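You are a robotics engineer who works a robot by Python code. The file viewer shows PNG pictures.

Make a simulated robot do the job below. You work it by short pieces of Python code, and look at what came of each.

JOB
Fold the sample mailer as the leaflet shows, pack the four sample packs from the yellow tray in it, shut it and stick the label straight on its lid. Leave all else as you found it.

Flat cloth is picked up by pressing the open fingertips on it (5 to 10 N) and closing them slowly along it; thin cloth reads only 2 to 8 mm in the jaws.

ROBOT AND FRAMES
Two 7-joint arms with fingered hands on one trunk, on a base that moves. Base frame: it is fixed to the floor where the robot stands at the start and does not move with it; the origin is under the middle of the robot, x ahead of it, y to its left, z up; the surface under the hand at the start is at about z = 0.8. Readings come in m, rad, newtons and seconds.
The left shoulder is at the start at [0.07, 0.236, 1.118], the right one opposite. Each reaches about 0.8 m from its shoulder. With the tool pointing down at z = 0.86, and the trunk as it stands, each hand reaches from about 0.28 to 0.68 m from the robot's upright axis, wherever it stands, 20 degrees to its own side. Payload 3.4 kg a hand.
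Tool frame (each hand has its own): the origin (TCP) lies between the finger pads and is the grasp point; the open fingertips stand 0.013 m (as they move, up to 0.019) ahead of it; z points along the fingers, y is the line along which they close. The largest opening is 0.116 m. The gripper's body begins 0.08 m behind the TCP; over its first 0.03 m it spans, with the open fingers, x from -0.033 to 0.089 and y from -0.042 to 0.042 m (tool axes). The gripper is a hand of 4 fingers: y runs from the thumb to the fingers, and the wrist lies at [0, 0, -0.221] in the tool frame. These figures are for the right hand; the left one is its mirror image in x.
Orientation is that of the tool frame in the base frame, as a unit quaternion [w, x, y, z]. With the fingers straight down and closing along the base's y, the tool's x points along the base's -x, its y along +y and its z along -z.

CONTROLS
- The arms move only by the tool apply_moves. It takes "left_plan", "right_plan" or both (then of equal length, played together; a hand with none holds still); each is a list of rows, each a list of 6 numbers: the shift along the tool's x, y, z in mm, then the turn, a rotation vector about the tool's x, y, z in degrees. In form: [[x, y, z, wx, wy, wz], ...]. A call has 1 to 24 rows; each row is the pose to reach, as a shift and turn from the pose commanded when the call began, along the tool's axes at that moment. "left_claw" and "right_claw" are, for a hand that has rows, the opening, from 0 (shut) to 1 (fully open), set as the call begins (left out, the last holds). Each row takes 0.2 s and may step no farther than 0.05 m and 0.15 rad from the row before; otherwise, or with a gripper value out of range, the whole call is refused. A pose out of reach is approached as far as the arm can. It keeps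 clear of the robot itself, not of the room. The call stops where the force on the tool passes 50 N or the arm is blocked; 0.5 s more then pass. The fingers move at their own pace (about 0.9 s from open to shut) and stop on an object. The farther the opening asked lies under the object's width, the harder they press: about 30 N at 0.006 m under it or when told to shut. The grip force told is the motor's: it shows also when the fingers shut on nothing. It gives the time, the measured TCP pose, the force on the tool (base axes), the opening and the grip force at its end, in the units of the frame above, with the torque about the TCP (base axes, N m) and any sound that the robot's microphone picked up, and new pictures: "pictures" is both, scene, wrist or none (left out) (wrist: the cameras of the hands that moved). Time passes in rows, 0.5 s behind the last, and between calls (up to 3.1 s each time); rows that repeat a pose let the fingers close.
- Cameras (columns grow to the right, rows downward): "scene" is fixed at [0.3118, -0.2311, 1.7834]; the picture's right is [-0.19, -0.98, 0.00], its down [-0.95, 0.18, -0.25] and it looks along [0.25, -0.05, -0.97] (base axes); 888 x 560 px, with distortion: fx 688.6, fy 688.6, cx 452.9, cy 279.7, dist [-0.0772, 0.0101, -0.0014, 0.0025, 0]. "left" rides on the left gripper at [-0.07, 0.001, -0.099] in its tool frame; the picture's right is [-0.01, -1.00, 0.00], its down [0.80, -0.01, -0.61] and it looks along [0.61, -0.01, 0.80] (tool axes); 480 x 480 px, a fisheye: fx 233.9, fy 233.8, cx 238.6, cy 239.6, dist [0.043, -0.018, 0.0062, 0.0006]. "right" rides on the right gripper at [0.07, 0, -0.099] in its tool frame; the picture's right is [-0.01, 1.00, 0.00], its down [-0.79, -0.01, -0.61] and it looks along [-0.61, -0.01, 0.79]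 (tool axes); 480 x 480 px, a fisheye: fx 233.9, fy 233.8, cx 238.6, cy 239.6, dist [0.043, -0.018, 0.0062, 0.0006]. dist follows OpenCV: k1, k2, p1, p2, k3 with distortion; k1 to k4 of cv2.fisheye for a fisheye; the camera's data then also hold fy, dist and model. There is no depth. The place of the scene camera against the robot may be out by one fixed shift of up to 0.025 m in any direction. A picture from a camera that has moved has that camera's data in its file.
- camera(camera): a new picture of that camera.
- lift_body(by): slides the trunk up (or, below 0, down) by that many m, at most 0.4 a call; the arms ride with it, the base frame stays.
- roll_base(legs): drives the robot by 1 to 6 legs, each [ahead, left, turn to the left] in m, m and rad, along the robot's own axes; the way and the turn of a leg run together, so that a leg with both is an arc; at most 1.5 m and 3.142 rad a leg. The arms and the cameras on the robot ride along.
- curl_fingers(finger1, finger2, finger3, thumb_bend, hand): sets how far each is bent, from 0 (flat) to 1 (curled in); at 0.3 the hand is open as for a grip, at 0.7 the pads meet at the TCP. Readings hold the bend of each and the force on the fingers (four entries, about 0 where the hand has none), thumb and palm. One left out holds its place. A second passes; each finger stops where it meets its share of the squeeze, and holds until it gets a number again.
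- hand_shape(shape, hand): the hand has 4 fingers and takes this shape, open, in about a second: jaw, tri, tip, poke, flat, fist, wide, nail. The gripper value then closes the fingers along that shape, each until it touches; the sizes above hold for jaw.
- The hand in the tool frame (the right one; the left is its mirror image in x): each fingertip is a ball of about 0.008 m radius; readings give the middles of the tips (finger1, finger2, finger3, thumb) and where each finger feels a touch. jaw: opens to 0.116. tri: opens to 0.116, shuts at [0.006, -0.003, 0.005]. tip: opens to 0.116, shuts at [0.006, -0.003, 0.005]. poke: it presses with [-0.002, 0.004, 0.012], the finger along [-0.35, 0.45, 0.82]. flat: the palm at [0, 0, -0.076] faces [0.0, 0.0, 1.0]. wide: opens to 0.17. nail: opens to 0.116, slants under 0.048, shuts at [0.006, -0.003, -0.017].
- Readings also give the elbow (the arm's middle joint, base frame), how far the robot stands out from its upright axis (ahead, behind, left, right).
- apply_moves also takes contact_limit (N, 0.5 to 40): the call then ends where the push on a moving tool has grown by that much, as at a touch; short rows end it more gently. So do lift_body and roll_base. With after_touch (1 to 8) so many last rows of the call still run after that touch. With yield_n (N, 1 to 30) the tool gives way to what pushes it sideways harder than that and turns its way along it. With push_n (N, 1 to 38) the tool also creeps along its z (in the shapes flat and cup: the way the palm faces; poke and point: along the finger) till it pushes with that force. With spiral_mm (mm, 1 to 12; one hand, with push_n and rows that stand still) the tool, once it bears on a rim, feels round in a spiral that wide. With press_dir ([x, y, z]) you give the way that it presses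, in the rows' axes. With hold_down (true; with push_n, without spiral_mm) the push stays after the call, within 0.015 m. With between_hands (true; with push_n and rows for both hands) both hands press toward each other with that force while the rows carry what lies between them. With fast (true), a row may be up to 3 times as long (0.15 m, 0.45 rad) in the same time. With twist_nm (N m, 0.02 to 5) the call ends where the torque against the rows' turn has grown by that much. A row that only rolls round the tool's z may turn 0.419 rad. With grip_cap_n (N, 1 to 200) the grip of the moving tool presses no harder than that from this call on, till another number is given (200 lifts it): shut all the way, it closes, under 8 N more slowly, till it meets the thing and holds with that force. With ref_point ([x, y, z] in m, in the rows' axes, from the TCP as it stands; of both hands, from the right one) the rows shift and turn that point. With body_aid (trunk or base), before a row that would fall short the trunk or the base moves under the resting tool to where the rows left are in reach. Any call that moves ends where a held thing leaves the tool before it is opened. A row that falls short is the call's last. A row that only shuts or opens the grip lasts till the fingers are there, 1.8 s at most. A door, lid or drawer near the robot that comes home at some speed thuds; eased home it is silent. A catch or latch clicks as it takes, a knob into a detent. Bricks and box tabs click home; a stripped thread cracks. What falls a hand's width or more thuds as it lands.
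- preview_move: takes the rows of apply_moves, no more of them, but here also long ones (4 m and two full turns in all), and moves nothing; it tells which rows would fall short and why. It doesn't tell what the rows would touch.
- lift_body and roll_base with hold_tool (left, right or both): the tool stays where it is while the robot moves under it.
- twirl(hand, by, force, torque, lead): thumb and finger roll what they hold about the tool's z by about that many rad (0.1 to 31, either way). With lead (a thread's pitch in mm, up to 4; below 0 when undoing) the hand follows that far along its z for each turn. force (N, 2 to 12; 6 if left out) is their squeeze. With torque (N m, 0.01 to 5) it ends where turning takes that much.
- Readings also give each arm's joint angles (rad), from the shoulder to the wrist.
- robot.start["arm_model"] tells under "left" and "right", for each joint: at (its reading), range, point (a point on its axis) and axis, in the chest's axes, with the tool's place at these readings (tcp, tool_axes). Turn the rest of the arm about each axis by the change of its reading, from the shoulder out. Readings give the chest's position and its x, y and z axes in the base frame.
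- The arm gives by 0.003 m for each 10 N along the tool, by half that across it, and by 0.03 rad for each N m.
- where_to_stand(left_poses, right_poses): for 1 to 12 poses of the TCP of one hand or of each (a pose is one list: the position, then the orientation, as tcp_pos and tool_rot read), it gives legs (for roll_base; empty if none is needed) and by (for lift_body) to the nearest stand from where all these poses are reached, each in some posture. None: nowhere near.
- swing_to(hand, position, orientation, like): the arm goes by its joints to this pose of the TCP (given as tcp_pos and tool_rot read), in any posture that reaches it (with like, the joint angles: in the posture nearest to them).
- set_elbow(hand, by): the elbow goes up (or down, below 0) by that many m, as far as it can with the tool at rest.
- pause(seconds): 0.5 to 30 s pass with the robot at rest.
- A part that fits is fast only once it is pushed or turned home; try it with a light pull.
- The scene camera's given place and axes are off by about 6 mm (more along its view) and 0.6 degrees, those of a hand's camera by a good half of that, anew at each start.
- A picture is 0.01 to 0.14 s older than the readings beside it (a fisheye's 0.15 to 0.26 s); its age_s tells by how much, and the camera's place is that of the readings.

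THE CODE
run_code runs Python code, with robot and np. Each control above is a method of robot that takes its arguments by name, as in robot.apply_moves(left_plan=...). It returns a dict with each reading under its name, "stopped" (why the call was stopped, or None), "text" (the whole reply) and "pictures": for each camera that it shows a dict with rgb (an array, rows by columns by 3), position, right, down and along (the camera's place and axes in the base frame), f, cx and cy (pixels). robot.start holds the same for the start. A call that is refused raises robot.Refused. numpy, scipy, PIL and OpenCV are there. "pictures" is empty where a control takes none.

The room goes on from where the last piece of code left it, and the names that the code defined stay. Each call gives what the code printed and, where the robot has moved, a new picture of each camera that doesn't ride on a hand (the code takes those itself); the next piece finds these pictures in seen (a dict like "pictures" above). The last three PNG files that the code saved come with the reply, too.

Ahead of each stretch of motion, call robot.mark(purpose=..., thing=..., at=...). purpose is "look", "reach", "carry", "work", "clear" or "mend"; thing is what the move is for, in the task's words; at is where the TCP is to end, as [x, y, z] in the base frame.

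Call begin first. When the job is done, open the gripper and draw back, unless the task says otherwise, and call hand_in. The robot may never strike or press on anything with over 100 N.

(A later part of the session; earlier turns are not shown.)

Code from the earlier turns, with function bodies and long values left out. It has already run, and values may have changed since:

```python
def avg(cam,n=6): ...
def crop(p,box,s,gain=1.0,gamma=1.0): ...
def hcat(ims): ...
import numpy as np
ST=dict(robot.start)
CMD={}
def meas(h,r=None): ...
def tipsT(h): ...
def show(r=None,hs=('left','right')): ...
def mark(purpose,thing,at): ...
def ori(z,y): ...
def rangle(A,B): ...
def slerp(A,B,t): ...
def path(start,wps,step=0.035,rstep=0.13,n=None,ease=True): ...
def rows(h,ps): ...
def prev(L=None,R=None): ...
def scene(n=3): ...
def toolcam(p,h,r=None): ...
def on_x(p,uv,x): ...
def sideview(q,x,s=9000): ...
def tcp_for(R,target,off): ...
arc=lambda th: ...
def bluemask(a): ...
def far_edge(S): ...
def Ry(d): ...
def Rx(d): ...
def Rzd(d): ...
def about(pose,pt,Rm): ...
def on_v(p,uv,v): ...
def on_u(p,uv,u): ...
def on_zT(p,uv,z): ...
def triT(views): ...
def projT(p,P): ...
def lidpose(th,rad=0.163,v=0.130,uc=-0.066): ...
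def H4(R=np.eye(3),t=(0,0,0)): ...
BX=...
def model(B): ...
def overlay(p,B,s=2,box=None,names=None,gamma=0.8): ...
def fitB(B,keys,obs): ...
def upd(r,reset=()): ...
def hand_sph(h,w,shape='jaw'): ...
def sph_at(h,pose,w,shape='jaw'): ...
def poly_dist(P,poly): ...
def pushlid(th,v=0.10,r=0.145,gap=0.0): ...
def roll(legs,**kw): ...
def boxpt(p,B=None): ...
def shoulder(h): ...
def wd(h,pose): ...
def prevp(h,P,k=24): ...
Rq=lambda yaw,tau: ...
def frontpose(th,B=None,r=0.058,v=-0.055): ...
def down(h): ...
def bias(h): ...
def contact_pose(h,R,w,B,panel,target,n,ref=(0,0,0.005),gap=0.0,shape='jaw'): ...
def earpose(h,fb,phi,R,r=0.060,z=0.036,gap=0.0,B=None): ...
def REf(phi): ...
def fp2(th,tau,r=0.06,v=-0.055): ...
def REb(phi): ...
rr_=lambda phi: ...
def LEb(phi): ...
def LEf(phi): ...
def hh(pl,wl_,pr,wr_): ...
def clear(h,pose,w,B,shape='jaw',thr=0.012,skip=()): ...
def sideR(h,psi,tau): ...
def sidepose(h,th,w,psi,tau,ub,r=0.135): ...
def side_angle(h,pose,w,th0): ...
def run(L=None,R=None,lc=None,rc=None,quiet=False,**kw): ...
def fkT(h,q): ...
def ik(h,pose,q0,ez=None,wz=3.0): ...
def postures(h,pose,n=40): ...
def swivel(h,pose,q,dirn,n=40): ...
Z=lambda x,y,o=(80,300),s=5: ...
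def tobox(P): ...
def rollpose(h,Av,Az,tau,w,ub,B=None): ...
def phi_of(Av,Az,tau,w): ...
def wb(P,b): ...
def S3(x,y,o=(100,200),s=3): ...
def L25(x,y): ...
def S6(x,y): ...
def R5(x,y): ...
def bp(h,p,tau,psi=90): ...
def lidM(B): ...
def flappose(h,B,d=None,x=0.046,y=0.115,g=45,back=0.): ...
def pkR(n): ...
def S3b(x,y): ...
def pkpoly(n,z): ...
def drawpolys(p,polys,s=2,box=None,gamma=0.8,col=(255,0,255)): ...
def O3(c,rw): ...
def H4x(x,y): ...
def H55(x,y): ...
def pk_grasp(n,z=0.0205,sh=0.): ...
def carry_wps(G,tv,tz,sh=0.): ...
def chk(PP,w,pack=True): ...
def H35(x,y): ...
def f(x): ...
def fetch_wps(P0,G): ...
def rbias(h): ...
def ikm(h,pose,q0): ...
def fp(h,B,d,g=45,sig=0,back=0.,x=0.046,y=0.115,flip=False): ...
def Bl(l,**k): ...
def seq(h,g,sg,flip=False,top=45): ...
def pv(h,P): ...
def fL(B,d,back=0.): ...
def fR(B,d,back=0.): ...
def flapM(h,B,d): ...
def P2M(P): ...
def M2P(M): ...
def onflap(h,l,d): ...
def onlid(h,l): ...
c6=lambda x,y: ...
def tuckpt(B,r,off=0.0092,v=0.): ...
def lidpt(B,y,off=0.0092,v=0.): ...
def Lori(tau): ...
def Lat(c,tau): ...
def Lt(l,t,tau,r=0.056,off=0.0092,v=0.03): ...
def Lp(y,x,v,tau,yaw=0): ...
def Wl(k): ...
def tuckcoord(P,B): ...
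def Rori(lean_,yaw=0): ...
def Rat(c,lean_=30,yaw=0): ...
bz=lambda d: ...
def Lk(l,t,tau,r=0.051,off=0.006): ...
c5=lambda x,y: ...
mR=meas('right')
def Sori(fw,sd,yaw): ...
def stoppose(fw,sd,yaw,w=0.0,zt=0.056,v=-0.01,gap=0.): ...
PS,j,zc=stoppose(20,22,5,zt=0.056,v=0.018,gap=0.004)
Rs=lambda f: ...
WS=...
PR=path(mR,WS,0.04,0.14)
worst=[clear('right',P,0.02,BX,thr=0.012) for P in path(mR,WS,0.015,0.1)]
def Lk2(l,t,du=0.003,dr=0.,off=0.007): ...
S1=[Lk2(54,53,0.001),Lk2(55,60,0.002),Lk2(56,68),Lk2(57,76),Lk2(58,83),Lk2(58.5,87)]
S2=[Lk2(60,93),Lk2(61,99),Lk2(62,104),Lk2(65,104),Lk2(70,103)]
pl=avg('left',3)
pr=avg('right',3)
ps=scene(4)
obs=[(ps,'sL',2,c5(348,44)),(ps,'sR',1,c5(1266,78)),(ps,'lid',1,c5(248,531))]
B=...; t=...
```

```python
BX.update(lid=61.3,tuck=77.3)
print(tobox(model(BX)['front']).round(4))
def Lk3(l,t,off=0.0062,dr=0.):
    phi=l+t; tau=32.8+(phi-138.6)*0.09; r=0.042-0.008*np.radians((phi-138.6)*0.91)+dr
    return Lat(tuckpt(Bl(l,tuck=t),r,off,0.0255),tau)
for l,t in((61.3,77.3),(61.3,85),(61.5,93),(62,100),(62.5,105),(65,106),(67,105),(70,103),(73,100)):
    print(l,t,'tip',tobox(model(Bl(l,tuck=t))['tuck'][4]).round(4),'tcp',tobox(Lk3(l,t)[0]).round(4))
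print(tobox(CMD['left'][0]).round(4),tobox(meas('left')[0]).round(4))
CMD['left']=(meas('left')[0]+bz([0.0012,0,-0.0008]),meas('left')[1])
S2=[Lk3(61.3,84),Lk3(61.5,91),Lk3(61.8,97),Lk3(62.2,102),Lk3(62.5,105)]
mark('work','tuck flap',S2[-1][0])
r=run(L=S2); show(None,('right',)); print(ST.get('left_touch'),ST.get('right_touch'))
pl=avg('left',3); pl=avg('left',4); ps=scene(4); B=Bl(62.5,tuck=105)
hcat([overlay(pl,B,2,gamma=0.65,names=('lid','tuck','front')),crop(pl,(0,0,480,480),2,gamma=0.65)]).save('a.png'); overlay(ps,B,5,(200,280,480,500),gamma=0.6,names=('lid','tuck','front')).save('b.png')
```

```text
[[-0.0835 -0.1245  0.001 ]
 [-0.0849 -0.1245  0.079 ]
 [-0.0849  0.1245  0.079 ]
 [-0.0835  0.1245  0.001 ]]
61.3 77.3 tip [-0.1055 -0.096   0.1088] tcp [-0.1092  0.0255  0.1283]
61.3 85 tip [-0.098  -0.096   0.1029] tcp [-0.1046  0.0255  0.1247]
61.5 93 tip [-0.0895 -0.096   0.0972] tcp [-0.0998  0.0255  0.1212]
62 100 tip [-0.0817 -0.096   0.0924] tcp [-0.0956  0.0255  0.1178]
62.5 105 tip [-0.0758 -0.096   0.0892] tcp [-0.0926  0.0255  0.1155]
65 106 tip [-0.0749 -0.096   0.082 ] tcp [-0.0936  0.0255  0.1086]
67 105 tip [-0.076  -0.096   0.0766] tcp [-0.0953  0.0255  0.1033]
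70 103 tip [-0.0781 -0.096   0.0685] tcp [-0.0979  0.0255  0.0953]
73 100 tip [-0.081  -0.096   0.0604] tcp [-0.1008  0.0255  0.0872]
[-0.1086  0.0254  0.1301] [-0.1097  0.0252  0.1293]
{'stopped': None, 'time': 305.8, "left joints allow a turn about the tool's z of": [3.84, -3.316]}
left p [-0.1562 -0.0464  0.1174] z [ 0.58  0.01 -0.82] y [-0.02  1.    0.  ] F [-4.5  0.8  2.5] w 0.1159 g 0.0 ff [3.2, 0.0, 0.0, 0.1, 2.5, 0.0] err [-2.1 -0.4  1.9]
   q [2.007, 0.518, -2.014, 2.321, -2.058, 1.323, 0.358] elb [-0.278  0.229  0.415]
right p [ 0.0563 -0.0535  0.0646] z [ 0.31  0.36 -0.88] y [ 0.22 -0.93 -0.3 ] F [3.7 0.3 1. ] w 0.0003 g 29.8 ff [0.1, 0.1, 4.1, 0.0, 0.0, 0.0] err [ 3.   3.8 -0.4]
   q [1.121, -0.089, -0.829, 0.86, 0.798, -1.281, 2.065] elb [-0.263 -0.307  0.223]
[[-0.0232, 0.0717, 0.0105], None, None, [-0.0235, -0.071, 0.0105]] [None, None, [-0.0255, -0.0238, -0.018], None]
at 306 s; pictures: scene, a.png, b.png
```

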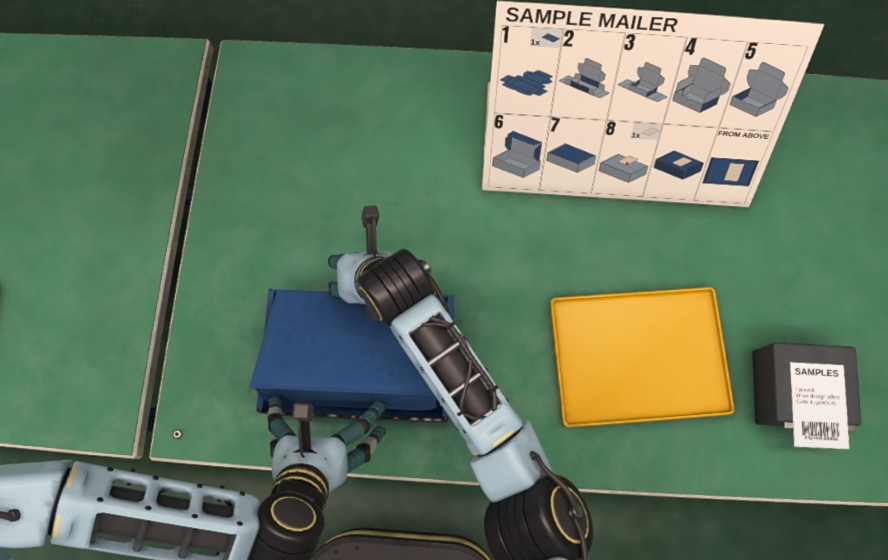

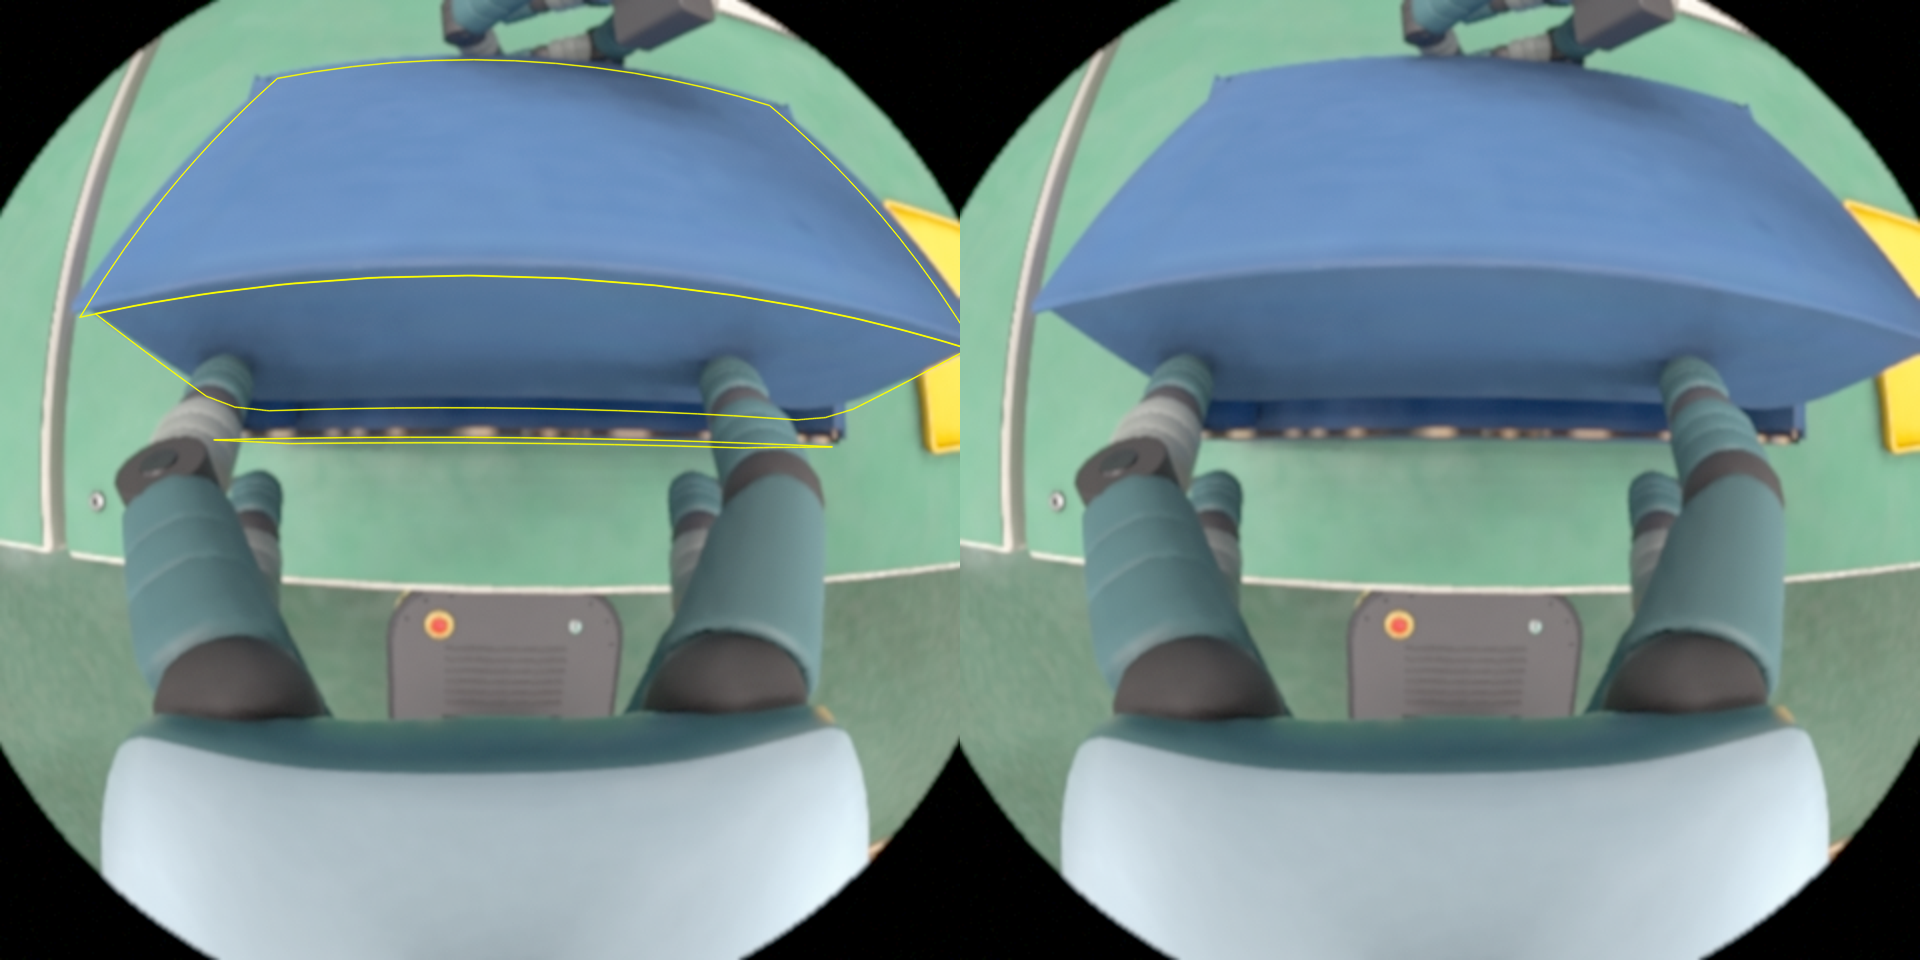

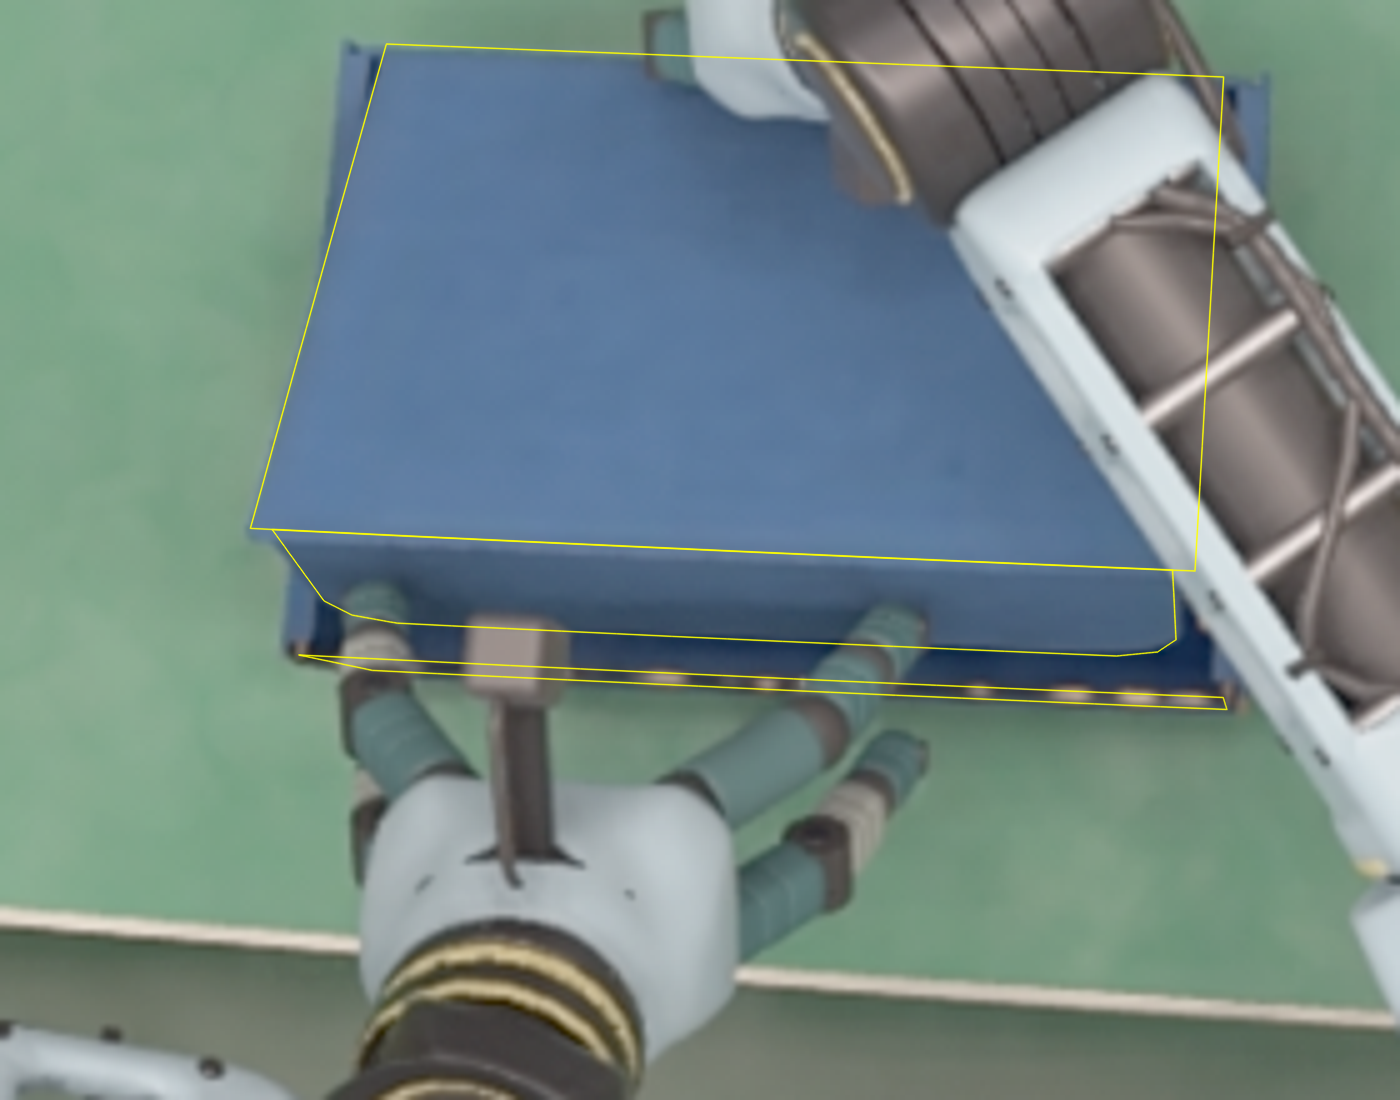

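```python
def Lk4(l,t,tau,off=0.0062):
    r=0.042-0.008*np.radians((l+t-138.6)-(tau-32.8))
    return Lat(tuckpt(Bl(l,tuck=t),r,off,0.0255),tau)
S3=[Lk4(62.8,105,42),Lk4(63.3,105,49),Lk4(64.2,105,55),Lk4(65.5,105,59)]
S4=[Lk4(68,104,60),Lk4(70.5,102.5,60),Lk4(72.5,101,60)]
for P in S3+S4: print(tobox(P[0]).round(4),wd('left',P),clear('left',P,0.116,Bl(62),thr=0.015,skip=('tuck','lid','dL','dR')))
t=robot.preview_move(left_plan=rows('left',S3+S4))['text']; print(t[:250])
if t.startswith('every row'):
    mark('work','tuck flap',S3[-1][0])
    r=run(L=S3); show(None,('right',)); print(ST.get('left_touch'),ST.get('right_touch'))
    pl=avg('left',3); pl=avg('left',4); ps=scene(4); B=Bl(65.5,tuck=105)
    hcat([overlay(pl,B,2,gamma=0.65,names=('lid','tuck','front')),crop(pl,(0,0,480,480),2,gamma=0.65)]).save('a.png'); overlay(ps,B,5,(200,280,480,500),gamma=0.6,names=('lid','tuck','front')).save('b.png')
```

```text
[-0.0921  0.0255  0.1117] 0.278 {}
[-0.0914  0.0255  0.1074] 0.269 {'front': (9, 10)}
[-0.0909  0.0255  0.1025] 0.267 {'front': (5, 10)}
[-0.0908  0.0255  0.0975] 0.268 {'front': (2, 10)}
[-0.0925  0.0255  0.0905] 0.271 {'front': (4, 10)}
[-0.0944  0.0255  0.0837] 0.273 {'front': (6, 10)}
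[-0.096   0.0255  0.0783] 0.274 {'front': (4, 20)}
every row is in reach
left fingertips at the last pose, as now bent (base frame): [[0.423, -0.024, 0.894], [0.404, -0.019, 0.861], [0.373, -0.148, 0.862], [0.391, -0.152, 0.895]]
{'stopped': None, 'time': 307.2, "left joints allow a turn about the tool's z of": [2.269, -2.443]}
left p [-0.1525 -0.045   0.0984] z [ 0.86  0.03 -0.52] y [-0.03  1.   -0.  ] F [-3.7 -0.3  1.4] w 0.115 g 0.0 ff [2.9, 0.0, 0.0, 0.1, 0.9, 0.1] err [-0.2  0.8  0.9]
   q [1.89, 0.311, -2.231, 2.407, -2.625, 1.635, 0.771] elb [-0.256  0.182  0.39 ]
right p [ 0.0563 -0.0537  0.0646] z [ 0.31  0.36 -0.88] y [ 0.22 -0.93 -0.3 ] F [3.7 0.8 0.7] w 0.0003 g 30.2 ff [0.0, 0.0, 3.8, 0.1, 0.0, 0.1] err [ 3.1  3.6 -0.4]
   q [1.119, -0.087, -0.829, 0.862, 0.798, -1.281, 2.066] elb [-0.261 -0.307  0.224]
[[-0.0226, 0.0686, 0.0116], None, None, [-0.0212, -0.0662, 0.0101]] [None, None, [-0.0256, -0.0245, -0.0179], None]
at 307 s; pictures: scene, a.png, b.png
```

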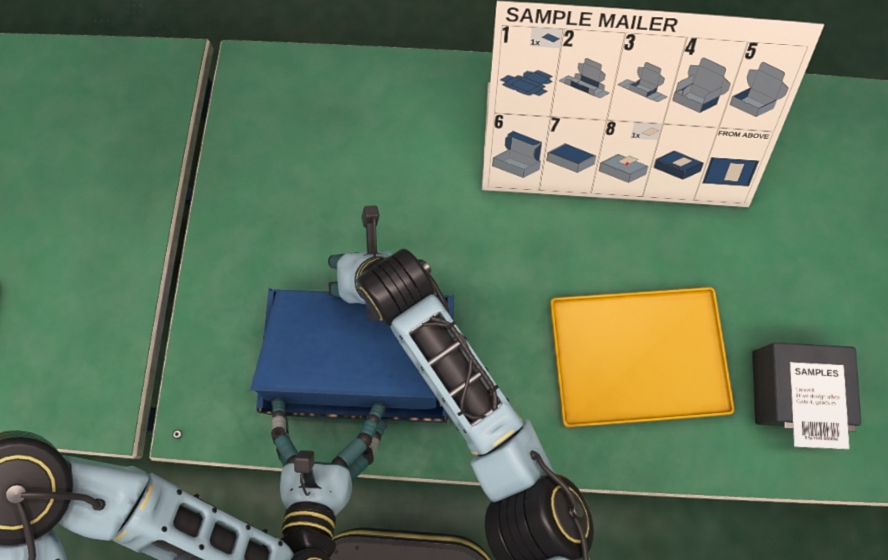

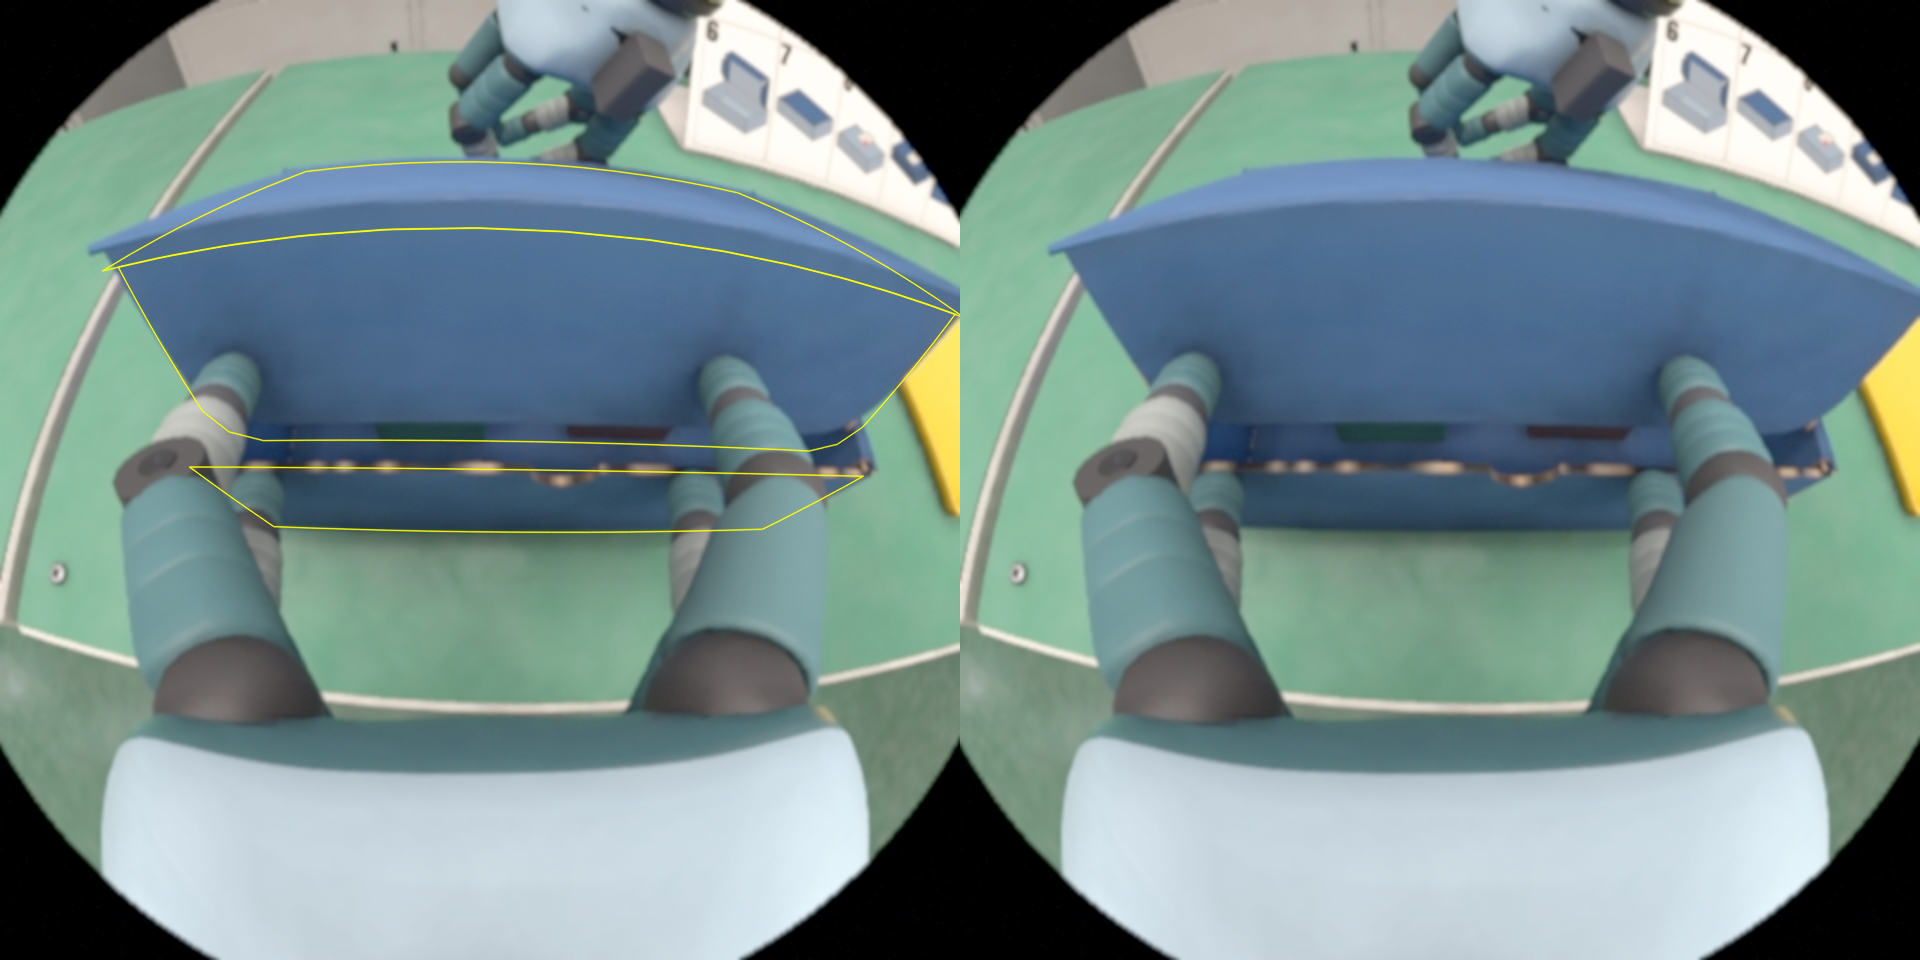

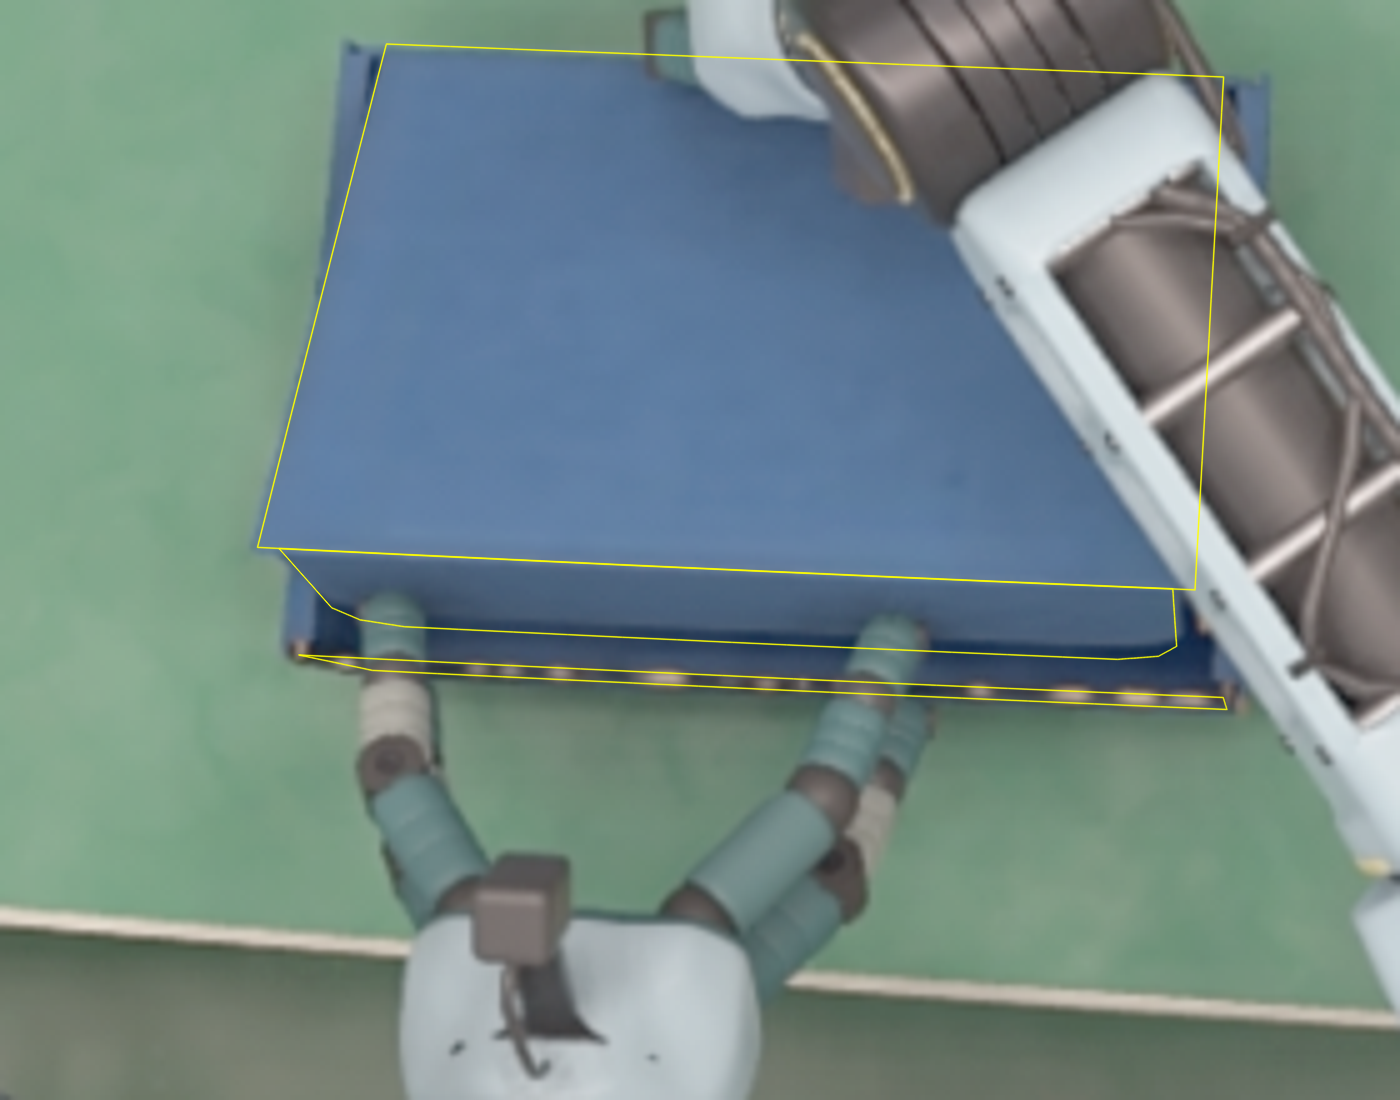

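```python
S4=[Lk4(67,104.5,60),Lk4(68.5,104,61),Lk4(70,103,61.5)]
prevp('left',S4)
mark('work','tuck flap',S4[-1][0])
r=run(L=S4); show(None,('right',)); print(ST.get('left_touch'),ST.get('right_touch'))
pl=avg('left',3); pl=avg('left',4); ps=scene(4); B=Bl(68.7,tuck=103)
hcat([overlay(pl,B,2,gamma=0.65,names=('lid','tuck','front')),crop(pl,(0,0,480,480),2,gamma=0.65)]).save('a.png'); crop(ps,(200,280,480,500),5,gamma=0.6).save('b.png')
```

```text
every row is in reach
{'stopped': None, 'time': 308.2, "left joints allow a turn about the tool's z of": [1.92, -2.269]}
left p [-0.1555 -0.0465  0.0864] z [ 0.88  0.02 -0.47] y [-0.02  1.   -0.  ] F [-2.4 -0.1  1.3] w 0.1157 g 0.0 ff [1.3, 0.1, 0.0, 0.1, 0.8, 0.0] err [-0.4 -0.5  1.9]
   q [1.843, 0.244, -2.293, 2.382, -2.704, 1.693, 0.841] elb [-0.246  0.162  0.381]
right p [ 0.0566 -0.0557  0.0653] z [ 0.31  0.36 -0.88] y [ 0.22 -0.93 -0.3 ] F [3.5 0.1 1.2] w 0.0003 g 29.7 ff [0.0, 0.0, 3.5, 0.0, 0.0, 0.1] err [3.3 1.6 0.3]
   q [1.115, -0.087, -0.831, 0.862, 0.796, -1.276, 2.065] elb [-0.264 -0.308  0.225]
[[-0.0209, 0.066, 0.0107], None, None, [-0.0212, -0.0661, 0.0107]] [None, None, [-0.0256, -0.0233, -0.0184], None]
at 308 s; pictures: scene, a.png, b.png
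```

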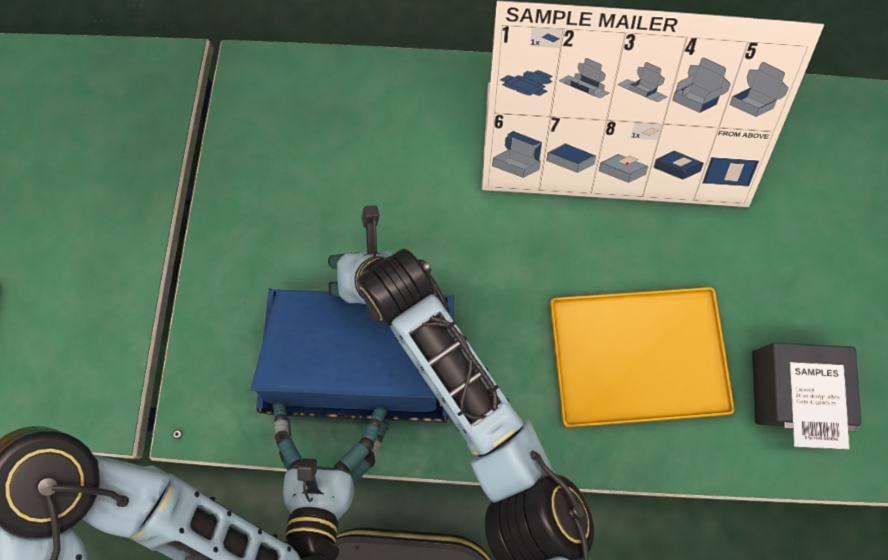

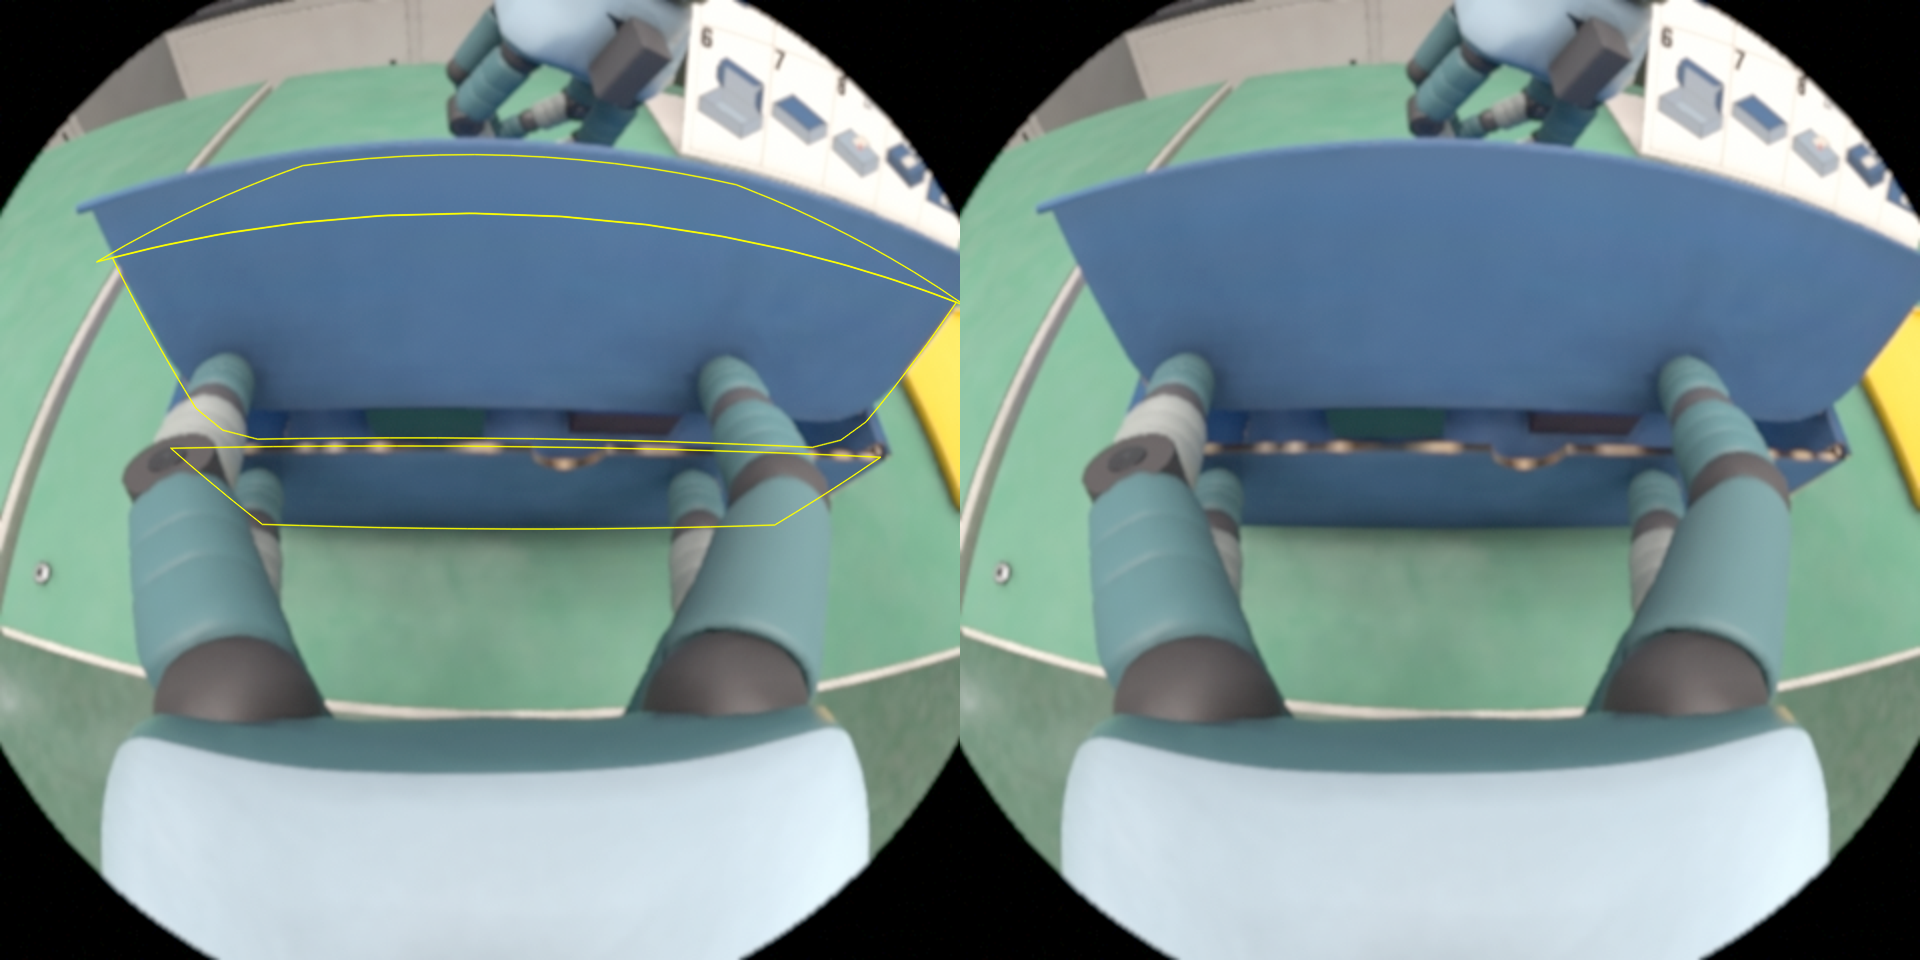

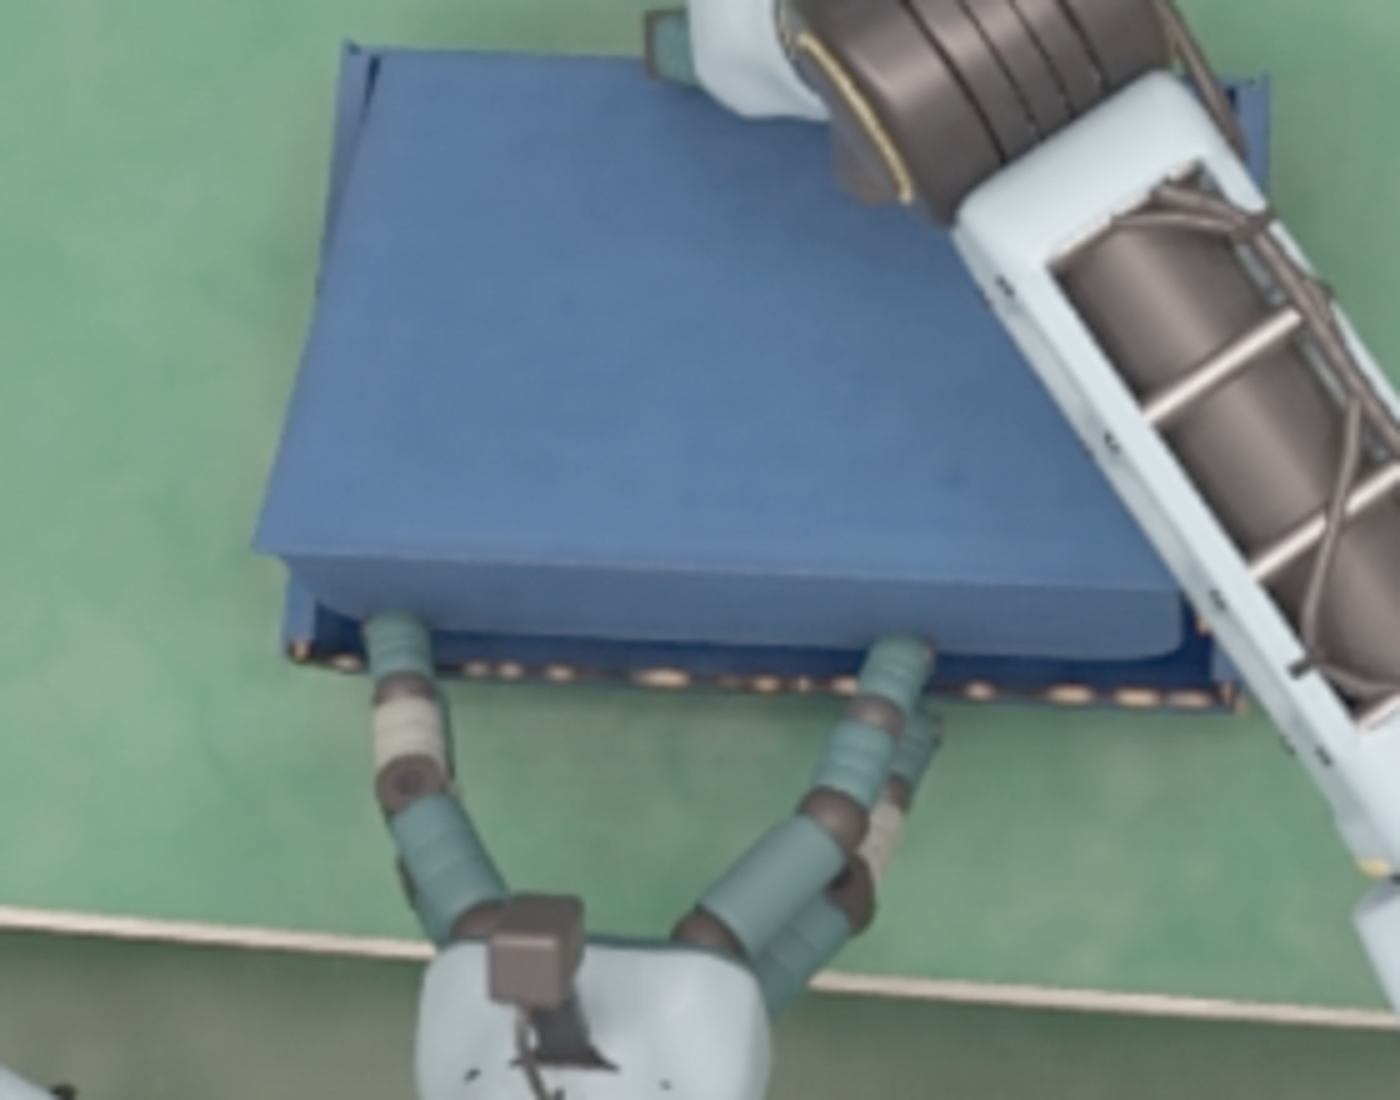

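```python
BX.update(lid=64.6,tuck=105)
print([tuckcoord(P,BX).round(4) for P in tipsT('left')[[0,3]]],tobox(model(BX)['tuck'][4]).round(4))
mR=meas('right'); CMD['right']=mR; print(tobox(mR[0]).round(4),tobox(tipsT('right')).round(4))
RP=slerp(mR[1],Sori(14,16,5),1.0)
def Rlid(l,y,off,v=0.0,R=None):
    R=RP if R is None else R; B=Bl(l); M=lidM(B); S=hand_sph('right',0); d=-(S[:,:3]@R.T@M[:3,2])-S[:,3]; k=d.argmin()
    return (lidpt(B,y,0.0012+S[k,3]+off,v)-R@S[k,:3],R),int(k)
PL_,k=Rlid(64.6,0.075,0.006); print(k,tobox(PL_[0]).round(4))
W=[(mR[0]+bz([0.0,-0.006,0.02]),slerp(mR[1],RP,0.3)),(mR[0]+bz([-0.014,-0.008,0.045]),slerp(mR[1],RP,0.6)),(PL_[0]+bz([0.025,0,-0.004]),RP),PL_]
PP=path(mR,W,0.03,0.14,ease=False)
print(len(PP),[clear('right',P,0,BX,thr=0.012) for P in path(mR,W,0.01,0.14,ease=False)],min(hh(meas('left'),0.116,P,0) for P in PP)); prevp('right',PP+[Rlid(l,0.075,0)[0] for l in (70,80,92)])
```

```text
[array([ 0.0554,  0.0904, -0.0078]), array([ 0.0544, -0.0403, -0.0079])] [-0.0761 -0.096   0.0833]
[0.1178 0.0103 0.0653] [[0.1374 0.0084 0.0663]
 [0.1015 0.0078 0.0534]
 [0.1005 0.0155 0.0561]
 [0.1347 0.0165 0.0694]]
20 [0.0404 0.0079 0.1385]
5 [{'back': (-2, 32), 'lid': (-2, 32)}, {'back': (2, 31), 'lid': (2, 31)}, {'back': (3, 30), 'lid': (3, 30)}, {'back': (3, 20), 'lid': (3, 20)}, {'back': (7, 20), 'lid': (7, 20)}, {'lid': (9, 20)}, {'lid': (10, 20)}, {'lid': (11, 20)}, {}, {}, {'lid': (12, 20)}, {'lid': (9, 20)}, {'lid': (6, 20)}] 0.094
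every row is in reach
at 308 s; pictures: scene
```

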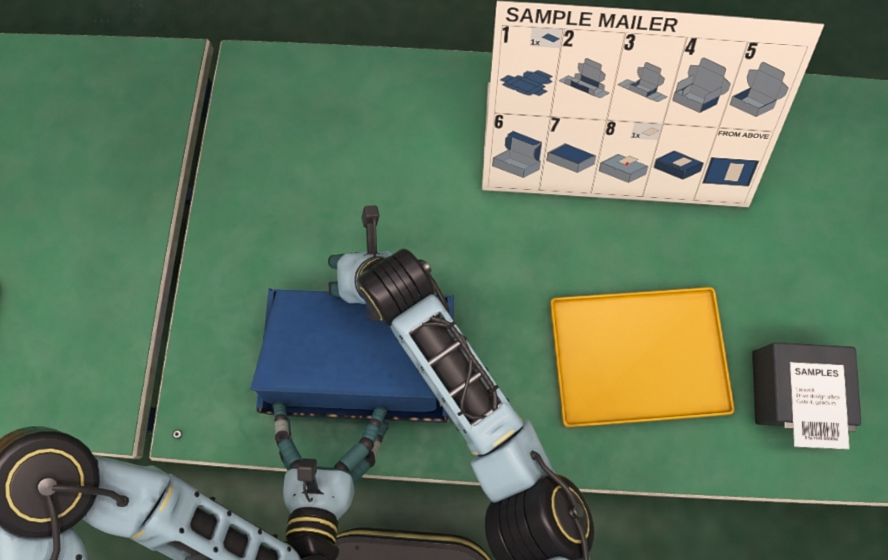

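```python
W=[(mR[0]+bz([0.001,-0.006,0.02]),slerp(mR[1],RP,0.3)),(mR[0]+bz([-0.012,-0.008,0.047]),slerp(mR[1],RP,0.6)),(PL_[0]+bz([0.027,0,-0.002]),RP),wb(PL_,np.array([0,0,0.002]))]
PP=path(mR,W,0.03,0.14,ease=False)
mark('reach','lid',PL_[0])
r=run(R=PP); show(None,('left',)); print(ST.get('left_touch'),ST.get('right_touch'))
pl=avg('left',3); pl=avg('left',4); ps=scene(4)
hcat([overlay(pl,BX,2,gamma=0.65,names=('lid','tuck','front')),crop(pl,(0,0,480,480),2,gamma=0.65)]).save('a.png'); overlay(ps,BX,5,(200,270,480,490),gamma=0.6,names=('lid','tuck','front')).save('b.png')
```

```text
{'stopped': None, 'time': 309.8, "right joints allow a turn about the tool's z of": [0.873, -5.411]}
right p [-0.0223 -0.0586  0.1368] z [ 0.23  0.27 -0.93] y [ 0.17 -0.96 -0.24] F [-0.2 -0.1  0. ] w 0.0003 g 30.0 ff [0.0, 0.1, 0.0, 0.1, 0.1, 0.1] err [-1.5  1.5 -3.7]
   q [1.105, -0.021, -0.813, 1.286, 0.794, -1.691, 2.335] elb [-0.261 -0.326  0.218]
left p [-0.1554 -0.0463  0.0863] z [ 0.88  0.02 -0.48] y [-0.02  1.   -0.  ] F [-1.8 -0.8  1. ] w 0.1159 g 0.0 ff [0.4, 0.1, 0.0, 0.0, 1.5, 0.1] err [-0.3 -0.4  1.8]
   q [1.845, 0.246, -2.295, 2.382, -2.707, 1.688, 0.841] elb [-0.246  0.166  0.38 ]
[[-0.0203, 0.0667, 0.0124], None, None, [-0.0202, -0.0661, 0.0108]] None
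at 310 s; pictures: scene, a.png, b.png
```

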